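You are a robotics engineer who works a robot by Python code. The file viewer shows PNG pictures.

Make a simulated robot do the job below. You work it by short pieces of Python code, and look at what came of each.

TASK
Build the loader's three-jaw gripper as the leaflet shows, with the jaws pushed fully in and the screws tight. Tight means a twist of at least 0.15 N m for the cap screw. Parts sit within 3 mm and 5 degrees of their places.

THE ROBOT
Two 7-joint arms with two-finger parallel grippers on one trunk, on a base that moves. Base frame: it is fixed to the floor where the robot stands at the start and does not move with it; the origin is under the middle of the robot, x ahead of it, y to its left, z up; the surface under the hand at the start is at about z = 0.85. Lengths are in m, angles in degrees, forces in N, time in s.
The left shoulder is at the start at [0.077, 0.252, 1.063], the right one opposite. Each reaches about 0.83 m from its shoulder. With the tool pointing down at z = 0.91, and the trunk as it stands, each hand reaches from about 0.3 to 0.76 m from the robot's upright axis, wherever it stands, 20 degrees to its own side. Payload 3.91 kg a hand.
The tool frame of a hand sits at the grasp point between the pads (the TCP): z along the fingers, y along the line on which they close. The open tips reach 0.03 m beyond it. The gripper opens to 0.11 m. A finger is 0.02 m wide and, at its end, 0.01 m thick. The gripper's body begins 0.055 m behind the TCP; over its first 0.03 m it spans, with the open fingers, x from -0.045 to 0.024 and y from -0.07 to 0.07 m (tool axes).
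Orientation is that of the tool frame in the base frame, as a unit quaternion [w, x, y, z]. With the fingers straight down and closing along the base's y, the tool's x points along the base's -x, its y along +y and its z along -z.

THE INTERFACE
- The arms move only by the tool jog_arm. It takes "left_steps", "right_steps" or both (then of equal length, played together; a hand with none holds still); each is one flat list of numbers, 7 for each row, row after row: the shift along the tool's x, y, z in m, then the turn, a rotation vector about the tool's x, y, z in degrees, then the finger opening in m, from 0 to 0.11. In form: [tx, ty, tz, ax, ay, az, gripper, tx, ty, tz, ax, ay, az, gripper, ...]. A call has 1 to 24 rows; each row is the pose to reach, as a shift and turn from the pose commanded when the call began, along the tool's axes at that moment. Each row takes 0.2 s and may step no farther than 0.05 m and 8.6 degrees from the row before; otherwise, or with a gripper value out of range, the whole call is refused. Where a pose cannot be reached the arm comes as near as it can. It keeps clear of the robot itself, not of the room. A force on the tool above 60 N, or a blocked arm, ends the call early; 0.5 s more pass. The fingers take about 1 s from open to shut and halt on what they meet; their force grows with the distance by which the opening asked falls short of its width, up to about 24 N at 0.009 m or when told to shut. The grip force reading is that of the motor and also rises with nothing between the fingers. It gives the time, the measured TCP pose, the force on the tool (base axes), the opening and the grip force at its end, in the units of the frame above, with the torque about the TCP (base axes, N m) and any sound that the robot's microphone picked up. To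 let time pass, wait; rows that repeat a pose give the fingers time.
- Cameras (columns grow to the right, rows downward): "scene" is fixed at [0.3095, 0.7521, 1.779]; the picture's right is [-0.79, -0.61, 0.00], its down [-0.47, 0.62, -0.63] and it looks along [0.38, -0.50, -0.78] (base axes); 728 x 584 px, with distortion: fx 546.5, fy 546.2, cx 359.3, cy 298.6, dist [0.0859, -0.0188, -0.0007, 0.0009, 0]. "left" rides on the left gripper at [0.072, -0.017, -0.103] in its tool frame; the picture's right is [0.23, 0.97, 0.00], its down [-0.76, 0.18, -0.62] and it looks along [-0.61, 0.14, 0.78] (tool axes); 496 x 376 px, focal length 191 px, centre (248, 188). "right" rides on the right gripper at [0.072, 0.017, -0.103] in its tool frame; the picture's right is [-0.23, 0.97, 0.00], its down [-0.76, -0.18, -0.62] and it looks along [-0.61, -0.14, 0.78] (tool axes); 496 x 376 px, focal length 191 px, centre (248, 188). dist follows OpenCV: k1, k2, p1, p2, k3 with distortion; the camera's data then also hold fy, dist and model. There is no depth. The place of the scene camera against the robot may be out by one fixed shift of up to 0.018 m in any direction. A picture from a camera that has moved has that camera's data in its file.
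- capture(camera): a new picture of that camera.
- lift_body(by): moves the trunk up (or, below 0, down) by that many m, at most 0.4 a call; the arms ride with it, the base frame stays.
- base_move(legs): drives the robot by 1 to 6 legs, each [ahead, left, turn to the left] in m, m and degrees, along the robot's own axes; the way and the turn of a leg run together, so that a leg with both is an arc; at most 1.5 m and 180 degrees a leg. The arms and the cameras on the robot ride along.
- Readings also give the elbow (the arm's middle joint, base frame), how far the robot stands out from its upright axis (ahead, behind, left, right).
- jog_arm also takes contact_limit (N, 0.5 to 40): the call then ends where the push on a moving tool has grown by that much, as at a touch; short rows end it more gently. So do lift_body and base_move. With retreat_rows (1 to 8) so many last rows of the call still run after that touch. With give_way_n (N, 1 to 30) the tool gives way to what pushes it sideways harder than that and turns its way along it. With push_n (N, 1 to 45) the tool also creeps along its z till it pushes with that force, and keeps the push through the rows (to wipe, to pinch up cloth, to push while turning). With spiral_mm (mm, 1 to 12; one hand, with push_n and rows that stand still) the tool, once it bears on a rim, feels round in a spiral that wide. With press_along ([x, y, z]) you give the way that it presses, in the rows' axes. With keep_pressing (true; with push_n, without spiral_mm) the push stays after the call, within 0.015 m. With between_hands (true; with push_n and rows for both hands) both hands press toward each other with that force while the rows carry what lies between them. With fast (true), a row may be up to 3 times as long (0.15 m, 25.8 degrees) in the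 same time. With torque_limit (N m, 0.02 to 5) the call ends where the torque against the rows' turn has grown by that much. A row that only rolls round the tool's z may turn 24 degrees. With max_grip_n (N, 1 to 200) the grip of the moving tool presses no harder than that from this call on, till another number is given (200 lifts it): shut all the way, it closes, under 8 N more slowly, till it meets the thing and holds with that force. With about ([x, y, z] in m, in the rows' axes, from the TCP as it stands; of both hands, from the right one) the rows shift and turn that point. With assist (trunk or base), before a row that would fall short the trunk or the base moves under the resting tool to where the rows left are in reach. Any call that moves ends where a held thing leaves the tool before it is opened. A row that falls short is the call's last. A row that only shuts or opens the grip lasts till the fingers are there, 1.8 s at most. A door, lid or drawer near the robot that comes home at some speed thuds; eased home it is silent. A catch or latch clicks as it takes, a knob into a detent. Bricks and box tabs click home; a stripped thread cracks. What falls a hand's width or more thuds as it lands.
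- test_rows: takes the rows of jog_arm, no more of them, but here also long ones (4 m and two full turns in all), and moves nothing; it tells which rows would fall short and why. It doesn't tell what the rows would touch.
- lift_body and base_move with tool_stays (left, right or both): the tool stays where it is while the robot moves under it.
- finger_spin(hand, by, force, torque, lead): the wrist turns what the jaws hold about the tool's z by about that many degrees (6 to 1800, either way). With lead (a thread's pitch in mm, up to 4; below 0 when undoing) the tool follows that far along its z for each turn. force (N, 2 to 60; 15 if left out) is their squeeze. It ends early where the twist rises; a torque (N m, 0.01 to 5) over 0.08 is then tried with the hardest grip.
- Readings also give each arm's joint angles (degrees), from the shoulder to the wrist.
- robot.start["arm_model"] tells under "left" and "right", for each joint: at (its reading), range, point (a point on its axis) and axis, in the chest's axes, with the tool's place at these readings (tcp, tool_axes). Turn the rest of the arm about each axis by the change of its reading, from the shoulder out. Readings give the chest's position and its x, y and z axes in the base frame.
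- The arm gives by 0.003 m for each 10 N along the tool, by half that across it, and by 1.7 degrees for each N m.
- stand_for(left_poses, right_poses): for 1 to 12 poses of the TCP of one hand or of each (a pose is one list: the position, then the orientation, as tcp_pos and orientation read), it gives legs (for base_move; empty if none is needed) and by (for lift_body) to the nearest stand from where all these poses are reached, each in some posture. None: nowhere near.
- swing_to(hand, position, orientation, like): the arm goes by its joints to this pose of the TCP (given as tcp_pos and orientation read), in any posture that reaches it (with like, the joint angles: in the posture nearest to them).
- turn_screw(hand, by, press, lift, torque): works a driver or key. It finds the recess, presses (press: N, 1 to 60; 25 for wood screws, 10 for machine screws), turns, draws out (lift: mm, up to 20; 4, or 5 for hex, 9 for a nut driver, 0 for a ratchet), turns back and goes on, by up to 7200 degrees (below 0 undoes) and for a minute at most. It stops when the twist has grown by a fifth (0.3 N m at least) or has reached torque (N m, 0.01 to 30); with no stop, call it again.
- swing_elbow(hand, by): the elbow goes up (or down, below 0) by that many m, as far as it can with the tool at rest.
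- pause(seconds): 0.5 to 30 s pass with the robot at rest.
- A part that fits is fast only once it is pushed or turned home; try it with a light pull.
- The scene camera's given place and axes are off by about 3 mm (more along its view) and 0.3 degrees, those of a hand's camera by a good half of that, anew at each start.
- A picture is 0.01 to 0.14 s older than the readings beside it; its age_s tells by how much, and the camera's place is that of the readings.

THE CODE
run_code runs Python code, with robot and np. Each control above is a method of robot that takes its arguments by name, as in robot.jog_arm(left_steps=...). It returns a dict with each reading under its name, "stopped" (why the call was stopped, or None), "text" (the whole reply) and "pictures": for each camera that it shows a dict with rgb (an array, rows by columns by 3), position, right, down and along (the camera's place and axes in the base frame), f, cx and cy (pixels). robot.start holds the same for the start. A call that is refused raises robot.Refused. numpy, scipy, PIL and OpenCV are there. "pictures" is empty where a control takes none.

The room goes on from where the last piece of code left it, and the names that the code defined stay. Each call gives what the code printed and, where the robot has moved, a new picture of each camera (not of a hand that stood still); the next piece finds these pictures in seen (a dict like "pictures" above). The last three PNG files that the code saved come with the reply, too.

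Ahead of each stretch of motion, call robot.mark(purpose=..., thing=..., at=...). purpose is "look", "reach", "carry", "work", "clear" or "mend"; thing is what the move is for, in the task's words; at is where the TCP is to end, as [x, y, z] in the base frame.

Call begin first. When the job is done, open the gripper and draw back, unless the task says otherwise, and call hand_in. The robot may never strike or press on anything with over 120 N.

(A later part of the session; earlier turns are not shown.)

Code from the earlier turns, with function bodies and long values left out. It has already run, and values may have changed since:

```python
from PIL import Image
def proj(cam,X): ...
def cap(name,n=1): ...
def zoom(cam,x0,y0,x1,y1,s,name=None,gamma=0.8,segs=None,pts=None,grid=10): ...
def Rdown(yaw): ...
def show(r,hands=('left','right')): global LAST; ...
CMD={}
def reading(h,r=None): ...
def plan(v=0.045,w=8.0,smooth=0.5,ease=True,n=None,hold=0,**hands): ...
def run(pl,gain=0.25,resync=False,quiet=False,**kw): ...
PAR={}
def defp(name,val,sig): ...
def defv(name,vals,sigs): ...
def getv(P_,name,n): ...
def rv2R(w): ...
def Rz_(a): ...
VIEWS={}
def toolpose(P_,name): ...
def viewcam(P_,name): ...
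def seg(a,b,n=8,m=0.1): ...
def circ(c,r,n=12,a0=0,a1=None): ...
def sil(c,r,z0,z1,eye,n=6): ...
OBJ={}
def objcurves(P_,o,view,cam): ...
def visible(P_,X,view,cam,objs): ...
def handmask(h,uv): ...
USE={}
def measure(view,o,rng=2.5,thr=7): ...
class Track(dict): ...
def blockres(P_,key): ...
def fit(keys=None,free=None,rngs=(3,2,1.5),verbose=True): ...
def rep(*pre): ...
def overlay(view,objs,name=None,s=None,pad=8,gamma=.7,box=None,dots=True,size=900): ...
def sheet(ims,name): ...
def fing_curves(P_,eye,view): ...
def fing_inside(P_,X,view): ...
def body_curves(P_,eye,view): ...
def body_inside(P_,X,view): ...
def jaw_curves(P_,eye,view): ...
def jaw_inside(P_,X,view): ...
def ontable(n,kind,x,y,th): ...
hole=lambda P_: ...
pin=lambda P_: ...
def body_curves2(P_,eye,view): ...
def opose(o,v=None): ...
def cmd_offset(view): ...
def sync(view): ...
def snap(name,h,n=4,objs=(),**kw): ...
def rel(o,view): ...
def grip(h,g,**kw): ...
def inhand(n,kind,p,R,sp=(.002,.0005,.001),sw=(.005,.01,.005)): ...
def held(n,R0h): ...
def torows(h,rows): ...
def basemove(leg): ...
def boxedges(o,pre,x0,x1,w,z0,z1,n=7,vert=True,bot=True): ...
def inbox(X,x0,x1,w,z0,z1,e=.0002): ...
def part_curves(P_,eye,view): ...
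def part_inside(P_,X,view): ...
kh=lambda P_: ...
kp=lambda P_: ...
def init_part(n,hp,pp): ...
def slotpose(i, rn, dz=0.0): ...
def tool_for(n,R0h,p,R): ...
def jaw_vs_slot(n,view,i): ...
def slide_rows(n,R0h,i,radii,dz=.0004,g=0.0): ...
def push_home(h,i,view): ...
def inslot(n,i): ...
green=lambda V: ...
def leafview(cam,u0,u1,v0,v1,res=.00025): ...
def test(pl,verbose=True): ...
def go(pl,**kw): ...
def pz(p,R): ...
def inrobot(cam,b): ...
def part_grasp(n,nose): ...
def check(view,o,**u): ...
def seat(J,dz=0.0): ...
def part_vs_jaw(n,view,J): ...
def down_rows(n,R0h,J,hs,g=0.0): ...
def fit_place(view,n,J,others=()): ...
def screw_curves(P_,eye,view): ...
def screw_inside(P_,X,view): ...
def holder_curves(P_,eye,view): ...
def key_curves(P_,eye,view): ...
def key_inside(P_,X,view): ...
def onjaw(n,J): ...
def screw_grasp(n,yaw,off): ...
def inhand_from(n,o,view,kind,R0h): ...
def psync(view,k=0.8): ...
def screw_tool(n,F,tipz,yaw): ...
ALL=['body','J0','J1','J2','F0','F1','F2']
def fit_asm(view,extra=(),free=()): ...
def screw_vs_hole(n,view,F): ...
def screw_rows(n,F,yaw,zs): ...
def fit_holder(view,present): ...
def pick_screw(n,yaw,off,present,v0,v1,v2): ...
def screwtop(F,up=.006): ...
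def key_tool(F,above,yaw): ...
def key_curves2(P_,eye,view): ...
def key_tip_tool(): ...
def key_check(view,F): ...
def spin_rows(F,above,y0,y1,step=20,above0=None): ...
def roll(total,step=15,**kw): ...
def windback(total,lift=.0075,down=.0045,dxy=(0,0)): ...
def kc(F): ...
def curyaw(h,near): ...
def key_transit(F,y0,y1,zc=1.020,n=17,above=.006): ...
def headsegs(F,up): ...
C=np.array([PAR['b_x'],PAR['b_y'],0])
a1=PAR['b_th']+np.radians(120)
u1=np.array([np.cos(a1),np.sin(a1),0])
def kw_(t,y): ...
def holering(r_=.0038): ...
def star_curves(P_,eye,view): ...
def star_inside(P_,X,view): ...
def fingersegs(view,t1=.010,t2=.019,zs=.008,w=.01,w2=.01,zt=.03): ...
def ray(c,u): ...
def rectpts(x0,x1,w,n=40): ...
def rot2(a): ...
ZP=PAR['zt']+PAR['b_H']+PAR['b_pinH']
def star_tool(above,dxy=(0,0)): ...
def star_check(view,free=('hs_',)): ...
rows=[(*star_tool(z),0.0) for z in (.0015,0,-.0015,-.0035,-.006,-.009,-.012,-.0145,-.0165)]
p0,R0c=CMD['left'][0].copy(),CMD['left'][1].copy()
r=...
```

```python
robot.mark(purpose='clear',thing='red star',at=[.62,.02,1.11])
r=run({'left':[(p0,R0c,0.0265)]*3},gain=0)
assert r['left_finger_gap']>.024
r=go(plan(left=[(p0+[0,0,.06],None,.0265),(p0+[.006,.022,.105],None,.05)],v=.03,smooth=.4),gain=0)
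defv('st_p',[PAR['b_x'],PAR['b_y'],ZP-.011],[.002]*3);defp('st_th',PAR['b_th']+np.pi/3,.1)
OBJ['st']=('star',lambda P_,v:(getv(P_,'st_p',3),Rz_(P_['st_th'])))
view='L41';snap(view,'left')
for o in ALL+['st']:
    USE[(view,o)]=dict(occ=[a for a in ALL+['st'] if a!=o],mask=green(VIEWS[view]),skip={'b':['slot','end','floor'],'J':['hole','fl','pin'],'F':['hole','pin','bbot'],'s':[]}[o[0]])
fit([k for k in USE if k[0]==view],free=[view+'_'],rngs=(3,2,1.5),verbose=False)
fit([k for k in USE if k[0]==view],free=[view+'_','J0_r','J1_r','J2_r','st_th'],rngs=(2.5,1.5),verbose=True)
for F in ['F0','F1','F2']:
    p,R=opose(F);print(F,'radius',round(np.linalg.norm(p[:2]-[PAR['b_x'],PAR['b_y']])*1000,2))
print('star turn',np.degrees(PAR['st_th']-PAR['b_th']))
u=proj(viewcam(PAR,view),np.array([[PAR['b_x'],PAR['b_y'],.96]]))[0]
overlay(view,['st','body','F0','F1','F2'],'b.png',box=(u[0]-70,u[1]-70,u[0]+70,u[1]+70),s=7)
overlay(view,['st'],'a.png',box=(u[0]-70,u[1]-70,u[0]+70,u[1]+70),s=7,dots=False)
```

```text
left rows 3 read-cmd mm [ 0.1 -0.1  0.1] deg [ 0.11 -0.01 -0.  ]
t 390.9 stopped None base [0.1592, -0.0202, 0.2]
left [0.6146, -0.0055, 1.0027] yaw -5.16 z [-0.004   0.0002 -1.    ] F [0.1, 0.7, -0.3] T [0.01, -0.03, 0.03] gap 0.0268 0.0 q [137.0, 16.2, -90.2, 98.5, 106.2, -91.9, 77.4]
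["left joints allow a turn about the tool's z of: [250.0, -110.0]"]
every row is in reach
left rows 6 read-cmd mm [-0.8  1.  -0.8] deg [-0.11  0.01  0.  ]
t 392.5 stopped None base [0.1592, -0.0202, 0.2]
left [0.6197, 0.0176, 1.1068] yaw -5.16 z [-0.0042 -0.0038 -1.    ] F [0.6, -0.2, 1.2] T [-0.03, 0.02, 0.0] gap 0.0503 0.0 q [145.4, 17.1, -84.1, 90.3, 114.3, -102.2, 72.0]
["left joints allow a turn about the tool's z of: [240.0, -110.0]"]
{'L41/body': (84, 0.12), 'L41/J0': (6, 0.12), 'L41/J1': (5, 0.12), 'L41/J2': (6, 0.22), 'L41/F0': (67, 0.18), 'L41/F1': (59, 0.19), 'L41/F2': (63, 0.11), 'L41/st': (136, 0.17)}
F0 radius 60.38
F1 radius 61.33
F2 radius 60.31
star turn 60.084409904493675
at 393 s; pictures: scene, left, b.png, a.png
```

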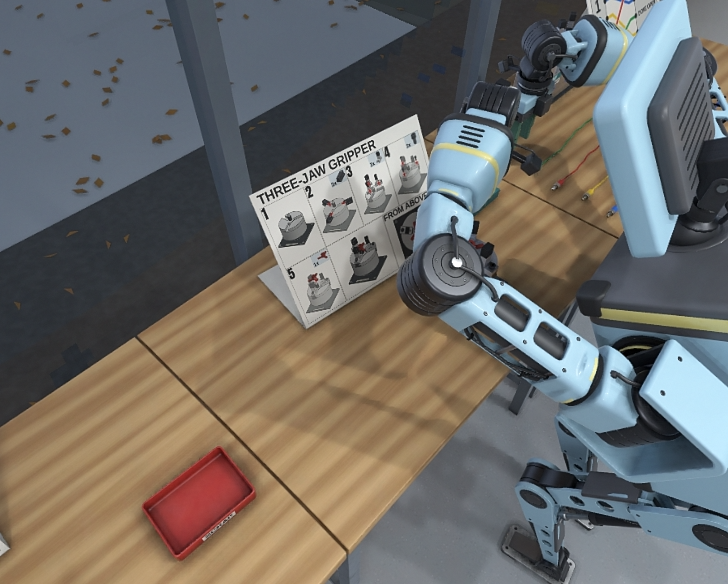

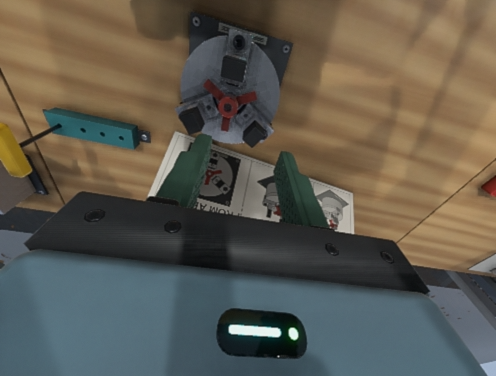

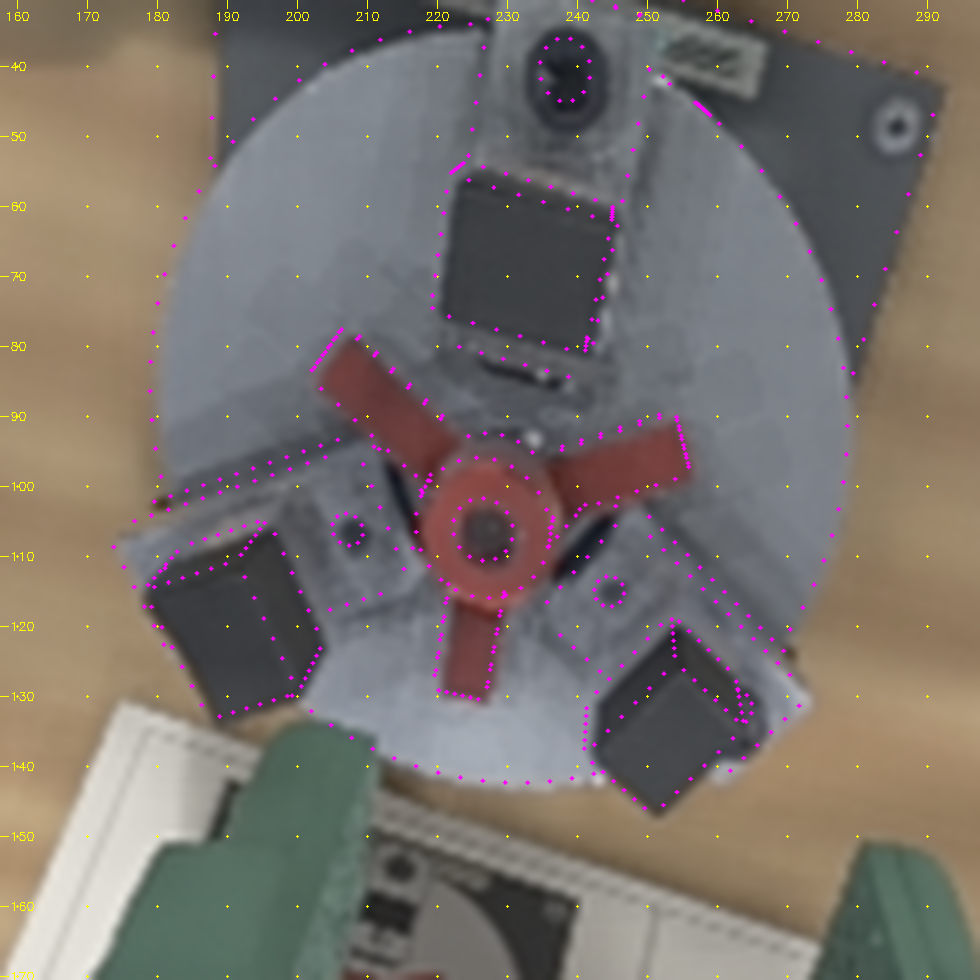

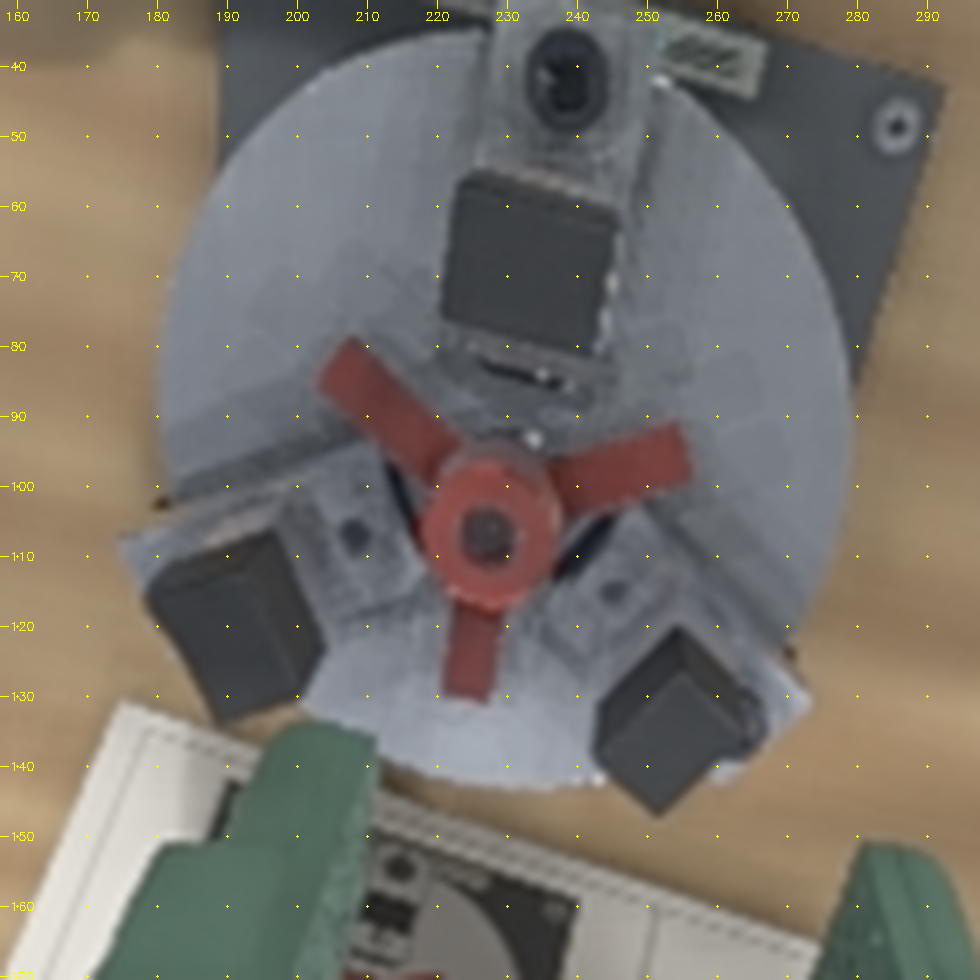

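```python
psync('L41',.8)
robot.mark(purpose='clear',thing='red star',at=[.60,.24,1.11])
r=go(plan(left=[([.60,.24,1.11],-15,.07)],v=.045),gain=0)
CMD['right'][0],CMD['right'][1]=reading('right')
yj=np.degrees(a1)-360-180;print(yj)
e=C+u1*.091+[0,0,.963]
wps=[(C+u1*.16+[0,0,1.02],-228,0.005),(C+u1*.105+[0,0,.975],yj,0.0),(e,yj,0.0)]
pl=plan(right=wps,v=.04,smooth=.4)
for p,R,g in pl['right']: print(np.round(p,3),round(np.degrees(np.arctan2(-R[1,0],-R[0,0])),1),round(g,3))
robot.mark(purpose='reach',thing='far-right jaw',at=[float(a) for a in e])
r=go(pl,gain=0)
def asm_check(view,hand,free=()):
    snap(view,hand)
    for o in ALL+['st']:
        USE[(view,o)]=dict(occ=[a for a in ALL+['st'] if a!=o],mask=green(VIEWS[view]),skip={'b':['slot','end','floor'],'J':['hole','fl','pin'],'F':['hole','pin','bbot'],'s':[]}[o[0]])
    fit([k for k in USE if k[0]==view],free=[view+'_']+list(free),rngs=(3,2,1.5),verbose=True)
    print([(F,round(float(np.linalg.norm(opose(F)[0][:2]-C[:2]))*1000,2)) for F in ['F0','F1','F2']])
    p,R=toolpose(PAR,view);print('tool radius',(p-C)@u1,'side',np.cross(u1,p-C)[2],'z',p[2])
asm_check('R80','right')
overlay('R80',['st','body','F0','F1','F2'],'b.png',box=(150,60,370,240),s=5)
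```

```text
off mm [-1.42 -0.61  0.72]
every row is in reach
left rows 7 read-cmd mm [-1.6 -0.5 -1.3] deg [-0.13 -0.1   0.3 ]
t 394.4 stopped None base [0.1592, -0.0202, 0.2]
left [0.5984, 0.2395, 1.1087] yaw -14.70 z [ 0.0017 -0.0022 -1.    ] F [-0.1, 0.1, -0.1] T [-0.01, 0.01, 0.0] gap 0.0696 0.1 q [147.3, 52.0, -84.9, 107.5, 114.4, -109.0, 45.6]
["left joints allow a turn about the tool's z of: [220.0, -130.0]"]
-245.35684693621027
[ 0.682 -0.299  1.048] 170.0 0.038
[ 0.682 -0.27   1.042] 162.6 0.032
[ 0.682 -0.242  1.037] 155.2 0.025
[ 0.681 -0.213  1.032] 147.8 0.019
[ 0.681 -0.184  1.026] 140.4 0.012
[ 0.68  -0.156  1.019] 133.0 0.006
[ 0.672 -0.132  1.003] 125.6 0.003
[ 0.663 -0.111  0.984] 118.5 0.001
[ 0.655 -0.095  0.97 ] 115.2 0.0
[ 0.652 -0.088  0.963] 114.6 0.0
every row is in reach
right rows 10 read-cmd mm [-1.7 -0.7 -0.7] deg [-0.06 -0.1  -0.05]
t 396.8 stopped None base [0.1592, -0.0202, 0.2]
right [0.6504, -0.0887, 0.9623] yaw 114.59 z [ 0.0017 -0.0011 -1.    ] F [0.0, 1.8, 0.8] T [-0.02, -0.01, -0.03] gap 0.0 18.2 q [136.6, 22.9, -97.9, 98.3, -76.2, 86.4, 139.5]
["right joints allow a turn about the tool's z of: [30.0, -310.0]"]
{'R80/body': (49, 0.13)}
[('F0', 60.38), ('F1', 61.33), ('F2', 60.31)]
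tool radius 0.09175140073789381 side -0.00046109759397036654 z 0.9630679730705035
at 397 s; pictures: scene, right, left, b.png
```

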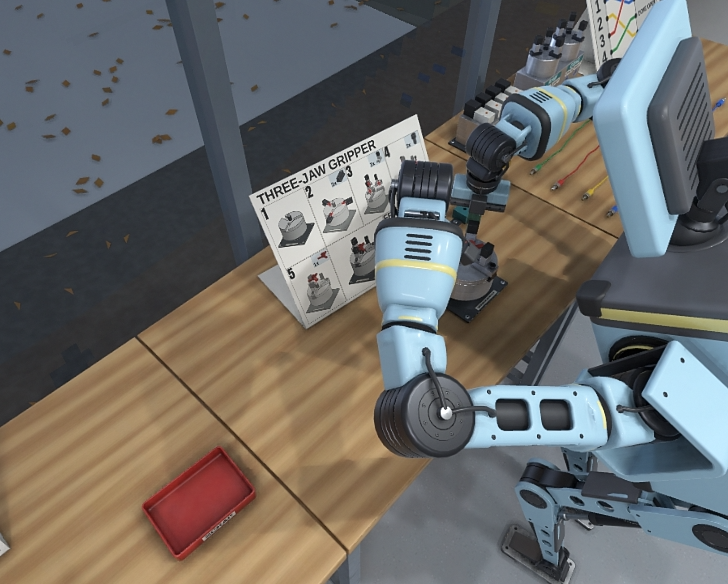

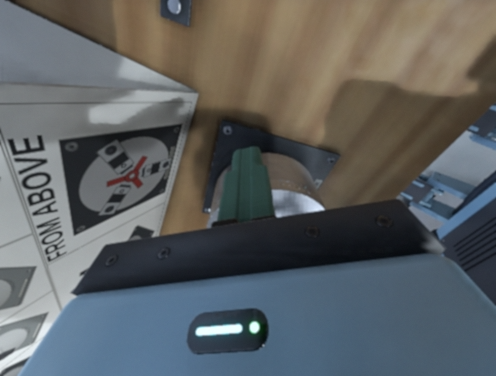

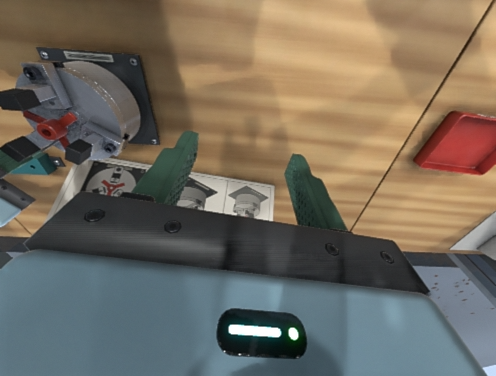

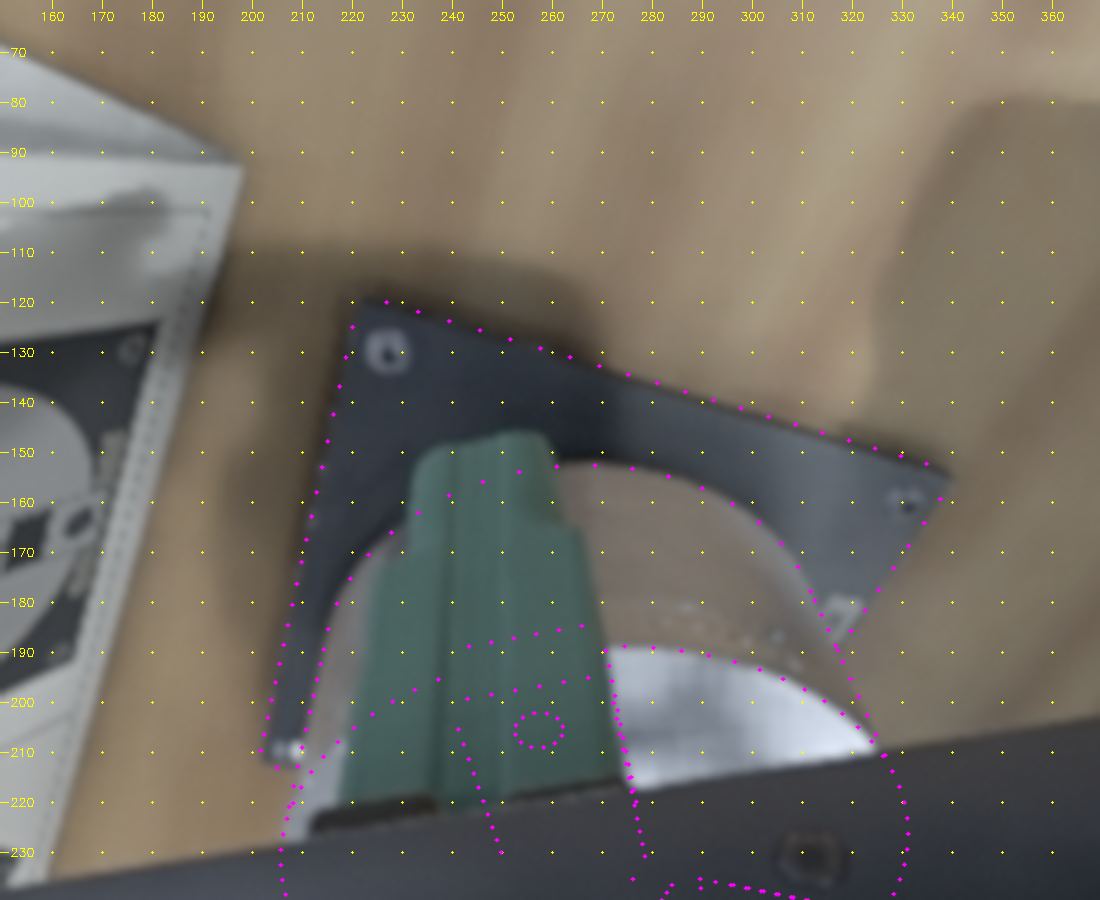

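```python
snap('L42','left')
psync('R80',.9)
Rj=Rdown(yj)
rows=[(C+u1*s+[0,0,.963],Rj,0.0) for s in (.087,.083,.0808,.0793,.078,.0768,.0757)]
robot.mark(purpose='work',thing='far-right jaw (push fully in)',at=[float(a) for a in C+u1*.0785+[0,0,.963]])
r=run({'right':rows},contact_limit=7,gain=0)
asm_check('R81','right')
snap('L43','left')
a=zoom(viewcam(PAR,'L42'),0,50,110,190,7,gamma=.6);b=zoom(viewcam(PAR,'L43'),0,50,110,190,7,gamma=.6)
Image.fromarray(np.hstack([a,b])).save('a.png')
```

```text
off mm [-0.11 -0.88  0.07]
right rows 7 read-cmd mm [ 2.  -2.1  1.1] deg [-0.19  0.12  0.01]
t 399.0 stopped stopped in row 7 (right hand): the force on the tool changed by as much as was asked; the commanded pose now lies on the row's line, as far along as the tool got base [0.1591, -0.0202, 0.2]
right [0.6477, -0.0762, 0.9641] yaw 114.65 z [-0.0022 -0.0034 -1.    ] F [0.5, -2.9, 0.2] T [-0.08, 0.02, 0.03] gap 0.0 18.8 q [136.6, 21.0, -98.3, 97.8, -75.7, 85.8, 140.6]
["right joints allow a turn about the tool's z of: [30.0, -310.0]", "stopped in row 7 (right hand): the force on the tool changed by as much as was asked; the commanded pose now lies on the row's line, as far along as the tool got"]
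{'R81/body': (68, 0.19)}
[('F0', 60.38), ('F1', 61.33), ('F2', 60.31)]
tool radius 0.07945323719780477 side 0.0006659076049186918 z 0.9644430556736323
at 399 s; pictures: scene, right, a.png
```

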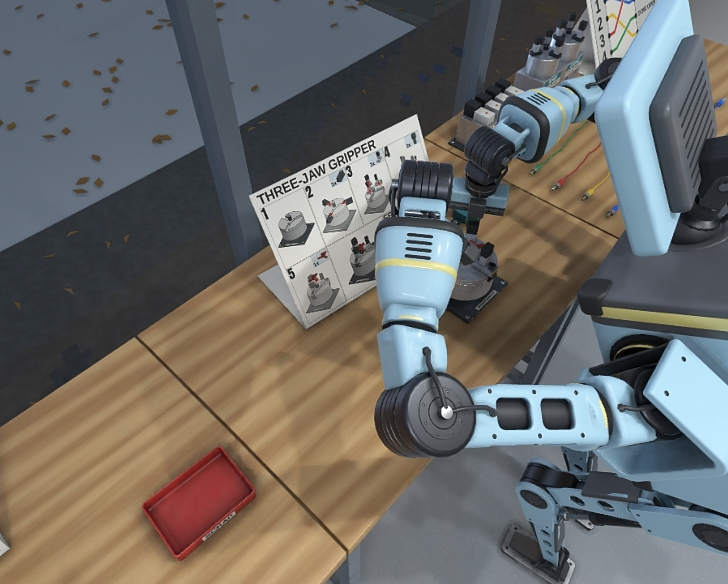

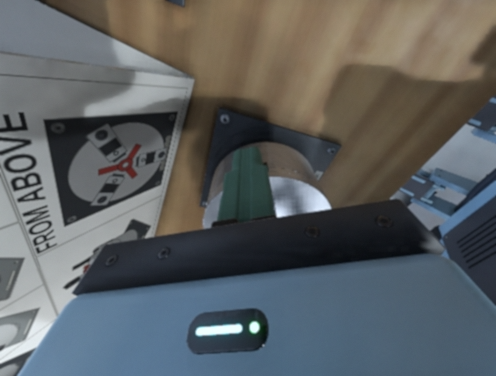

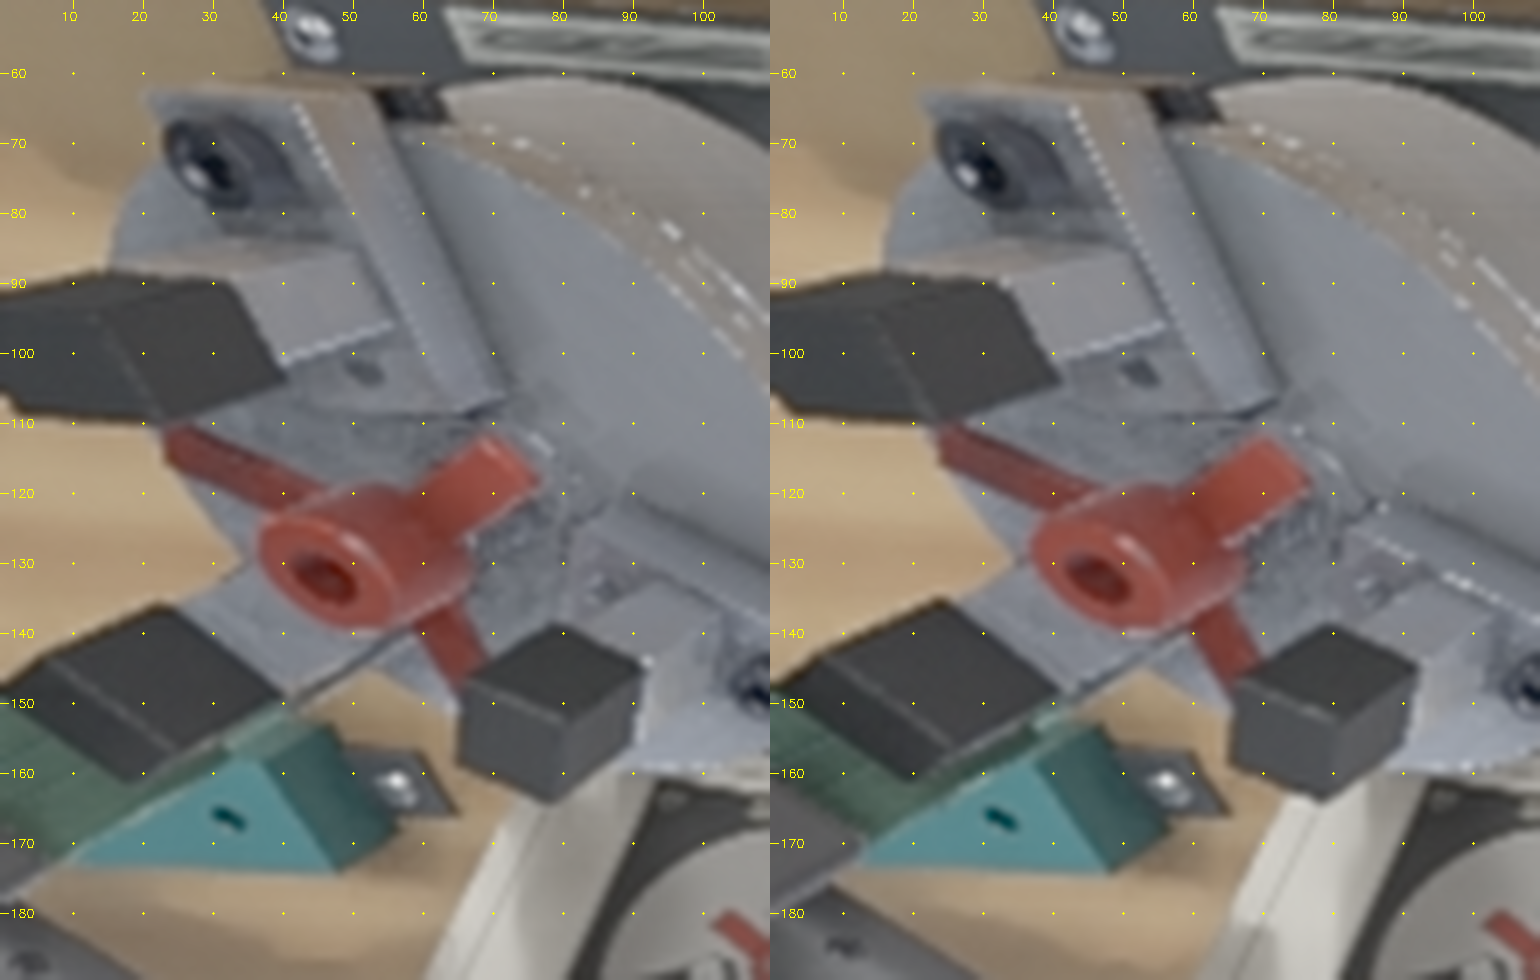

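```python
for view in ['L42','L43']:
    for o in ALL+['st']:
        USE[(view,o)]=dict(occ=[a for a in ALL+['st'] if a!=o],mask=green(VIEWS[view]),skip={'b':['slot','end','floor'],'J':['hole','fl','pin'],'F':['hole','pin','bbot'],'s':[]}[o[0]])
    fit([k for k in USE if k[0]==view and k[1] not in ('F1','J1')],free=[view+'_'],rngs=(4,3,2,1.5),verbose=False)
    for it in range(2): fit([k for k in USE if k[0]==view],free=[view+'_','J1_r'],rngs=(2,1.5),verbose=it==1)
    print(view,[(F,round(float(np.linalg.norm(opose(F)[0][:2]-C[:2]))*1000,2)) for F in ['F0','F1','F2']])
overlay('L43',['st','body','F0','F1','F2'],'b.png',box=(0,50,130,190),s=7)
print((reading('right')[0]-C)@u1)
```

```text
{'L42/body': (109, 0.17), 'L42/J0': (14, 0.38), 'L42/J2': (11, 0.11), 'L42/F0': (56, 0.27), 'L42/F1': (37, 0.27), 'L42/F2': (71, 0.21), 'L42/st': (115, 0.37)}
L42 [('F0', 60.38), ('F1', 61.22), ('F2', 60.31)]
{'L43/body': (110, 0.17), 'L43/J0': (14, 0.3), 'L43/J2': (11, 0.16), 'L43/F0': (55, 0.3), 'L43/F1': (40, 0.28), 'L43/F2': (73, 0.26), 'L43/st': (113, 0.45)}
L43 [('F0', 60.38), ('F1', 59.75), ('F2', 60.31)]
0.07843079665197229
at 399 s; pictures: b.png
```

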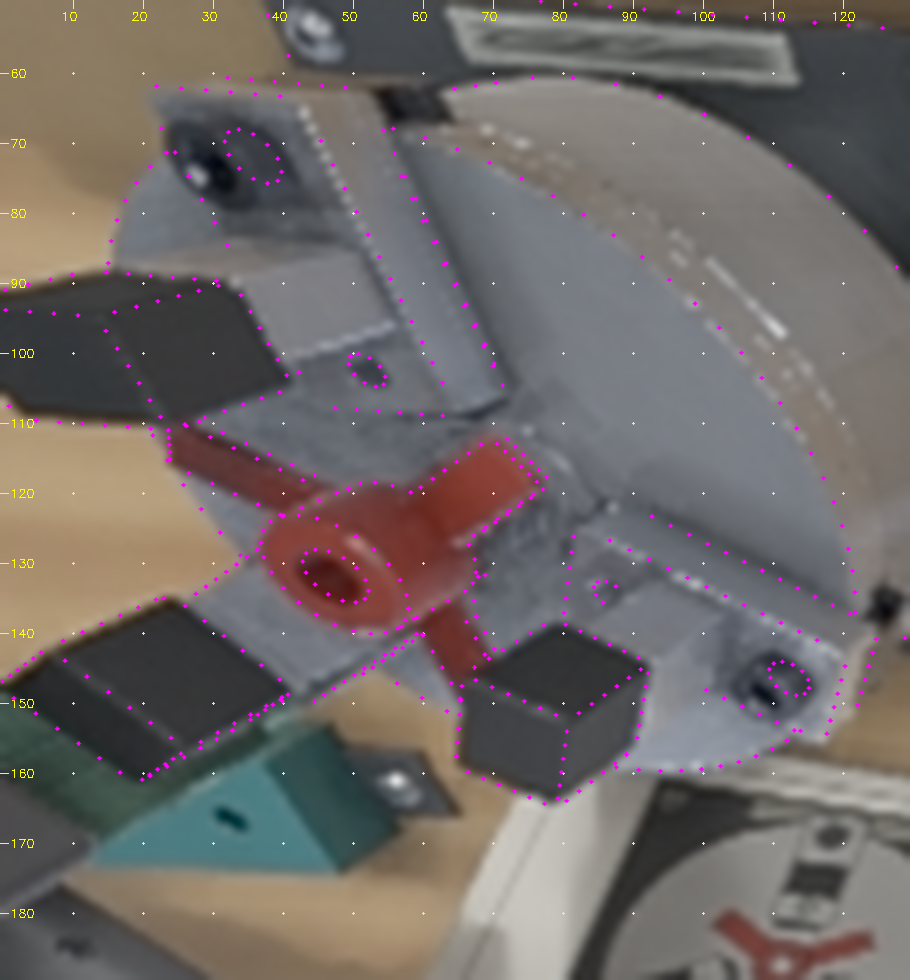

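```python
p0=CMD['right'][0].copy()
wps=[(p0+u1*.025+[0,0,.004],yj,0.0),([.645,-.16,1.03],-232,.04),([.61,-.24,1.10],-212,.07)]
robot.mark(purpose='clear',thing='far-right jaw',at=[.61,-.24,1.10])
r=go(plan(right=wps,v=.042,smooth=.4),gain=0)
snap('L44','left');snap('R82','right')
vs=['L44','R82']
for view in vs:
    for o in ALL+['st']:
        USE[(view,o)]=dict(occ=[a for a in ALL+['st'] if a!=o],mask=green(VIEWS[view]),skip={'b':['slot','end','floor'],'J':['hole','fl','pin'],'F':['hole','pin','bbot'],'s':[]}[o[0]])
    fit([k for k in USE if k[0]==view],free=[view+'_'],rngs=(4,3,2,1.5),verbose=False)
for it in range(2): fit([k for k in USE if k[0] in vs],free=['L44_','R82_','J0_r','J1_r','J2_r','st_th'],rngs=(2,1.5),verbose=it==1)
print([(F,round(float(np.linalg.norm(opose(F)[0][:2]-C[:2]))*1000,2)) for F in ['F0','F1','F2']],'star',np.degrees(PAR['st_th']-PAR['b_th']))
tiles=[]
for view in vs:
    c=viewcam(PAR,view);u=proj(c,np.array([C+[0,0,.955]]))[0]
    x0=int(np.clip(u[0]-75,0,496-150));y0=int(np.clip(u[1]-70,0,376-140))
    tiles.append(zoom(c,x0,y0,x0+150,y0+140,6,gamma=.6,grid=0,segs=headsegs('F0',0)+headsegs('F1',0)+headsegs('F2',0)))
Image.fromarray(np.hstack(tiles)).save('a.png')
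sc=cap('scene',4);zoom(sc,400,130,560,330,5,'b.png',grid=0)
```

```text
every row is in reach
right rows 7 read-cmd mm [-2.4 -0.5 -1.1] deg [0.24 0.41 0.06]
t 400.7 stopped None base [0.1592, -0.0202, 0.2]
right [0.6076, -0.2405, 1.0989] yaw 148.06 z [-0.0071  0.0041 -1.    ] F [0.0, -1.2, 0.2] T [0.04, 0.0, 0.0] gap 0.0701 0.0 q [146.6, 46.3, -87.5, 106.8, -65.7, 104.6, 96.2]
["right joints allow a turn about the tool's z of: [80.0, -270.0]"]
{'L44/body': (113, 0.16), 'L44/J0': (14, 0.36), 'L44/J2': (11, 0.13), 'L44/F0': (53, 0.26), 'L44/F1': (50, 0.2), 'L44/F2': (74, 0.3), 'L44/st': (114, 0.41), 'R82/body': (69, 0.2), 'R82/J0': (2, 0.64), 'R82/J1': (14, 0.11), 'R82/F0': (6, 0.22), 'R82/F1': (70, 0.21), 'R82/F2': (54, 0.4), 'R82/st': (62, 0.34)}
[('F0', 60.65), ('F1', 59.2), ('F2', 60.27)] star 59.52682447704915
at 401 s; pictures: scene, right, a.png, b.png
```

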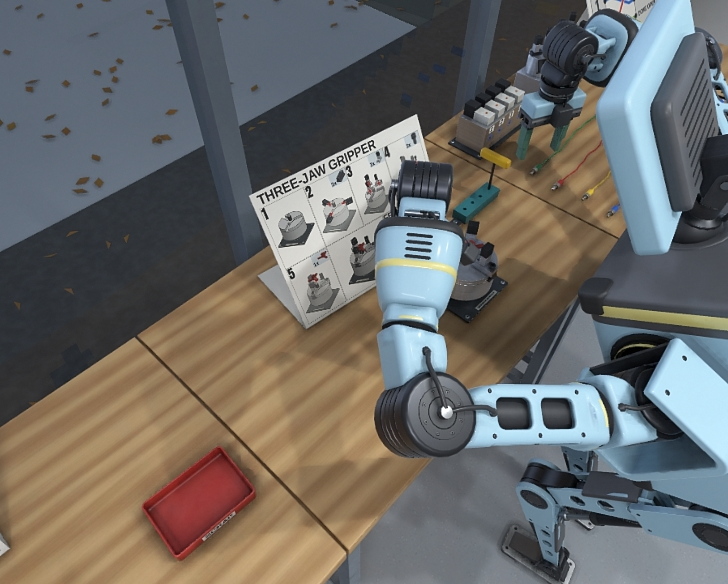

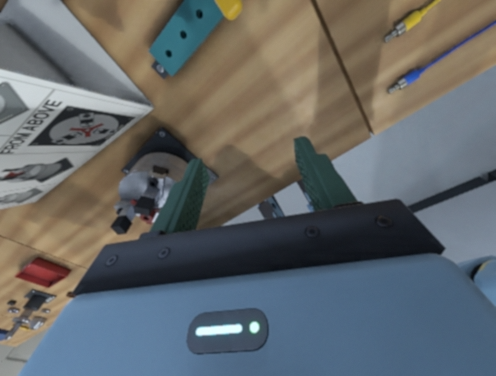

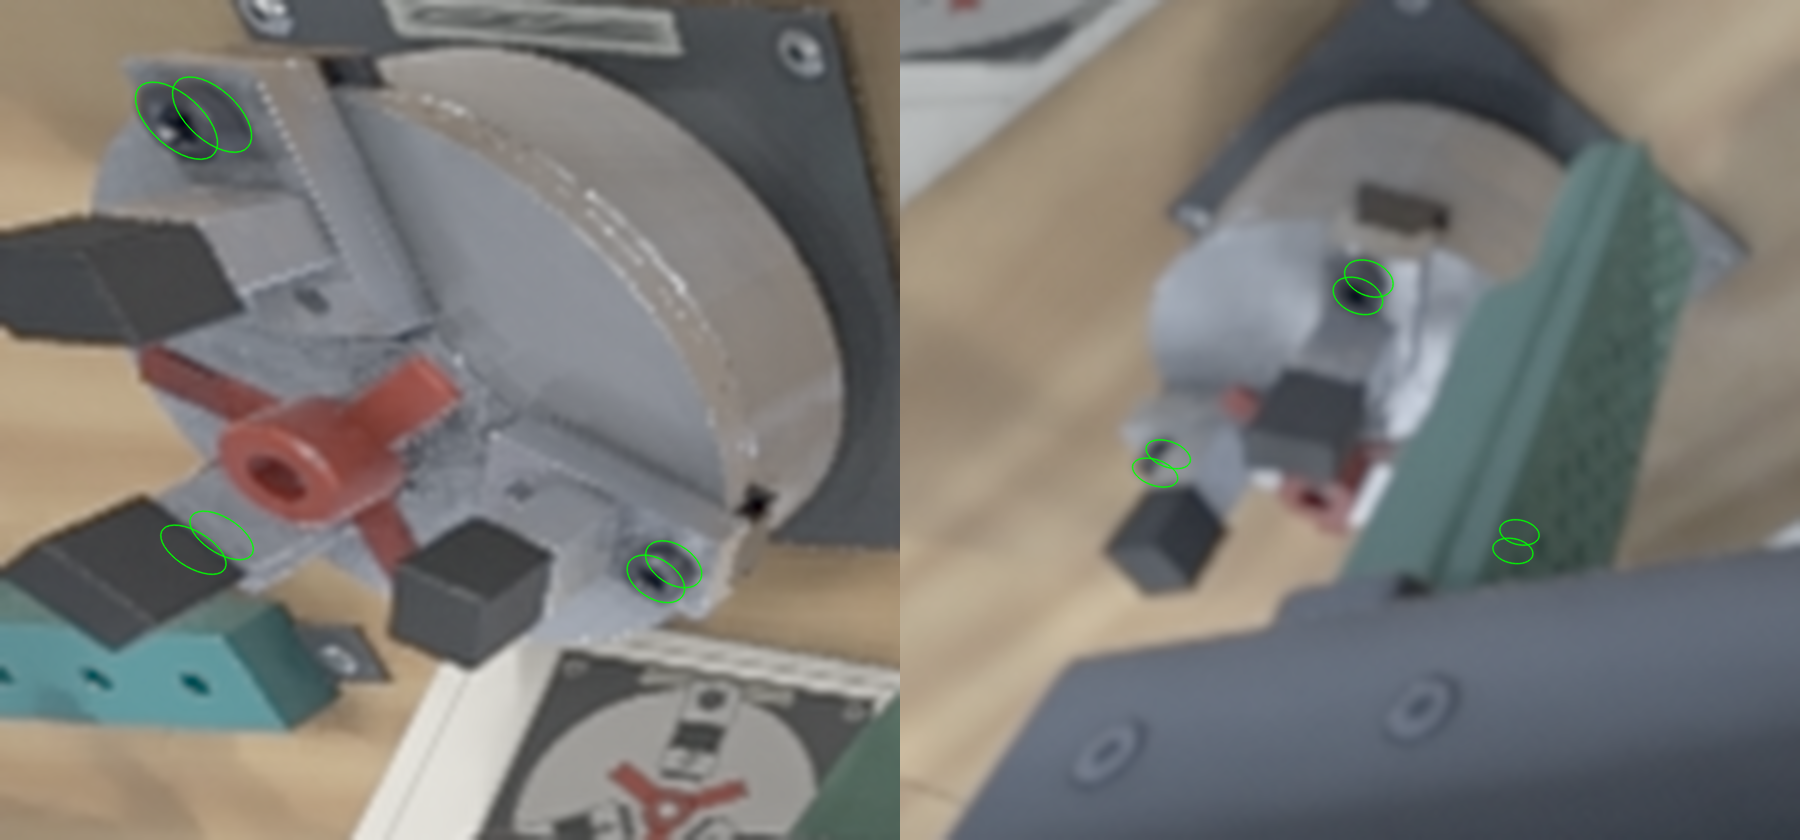

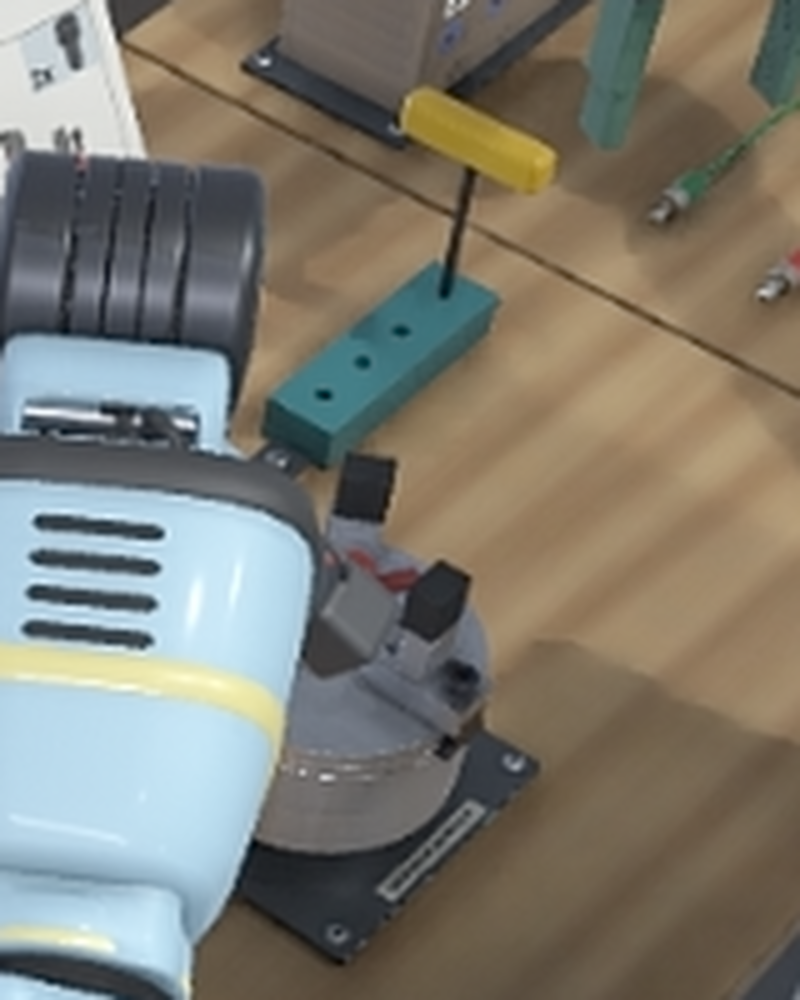

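Request:
hand_in()

```text
Handed in.
```

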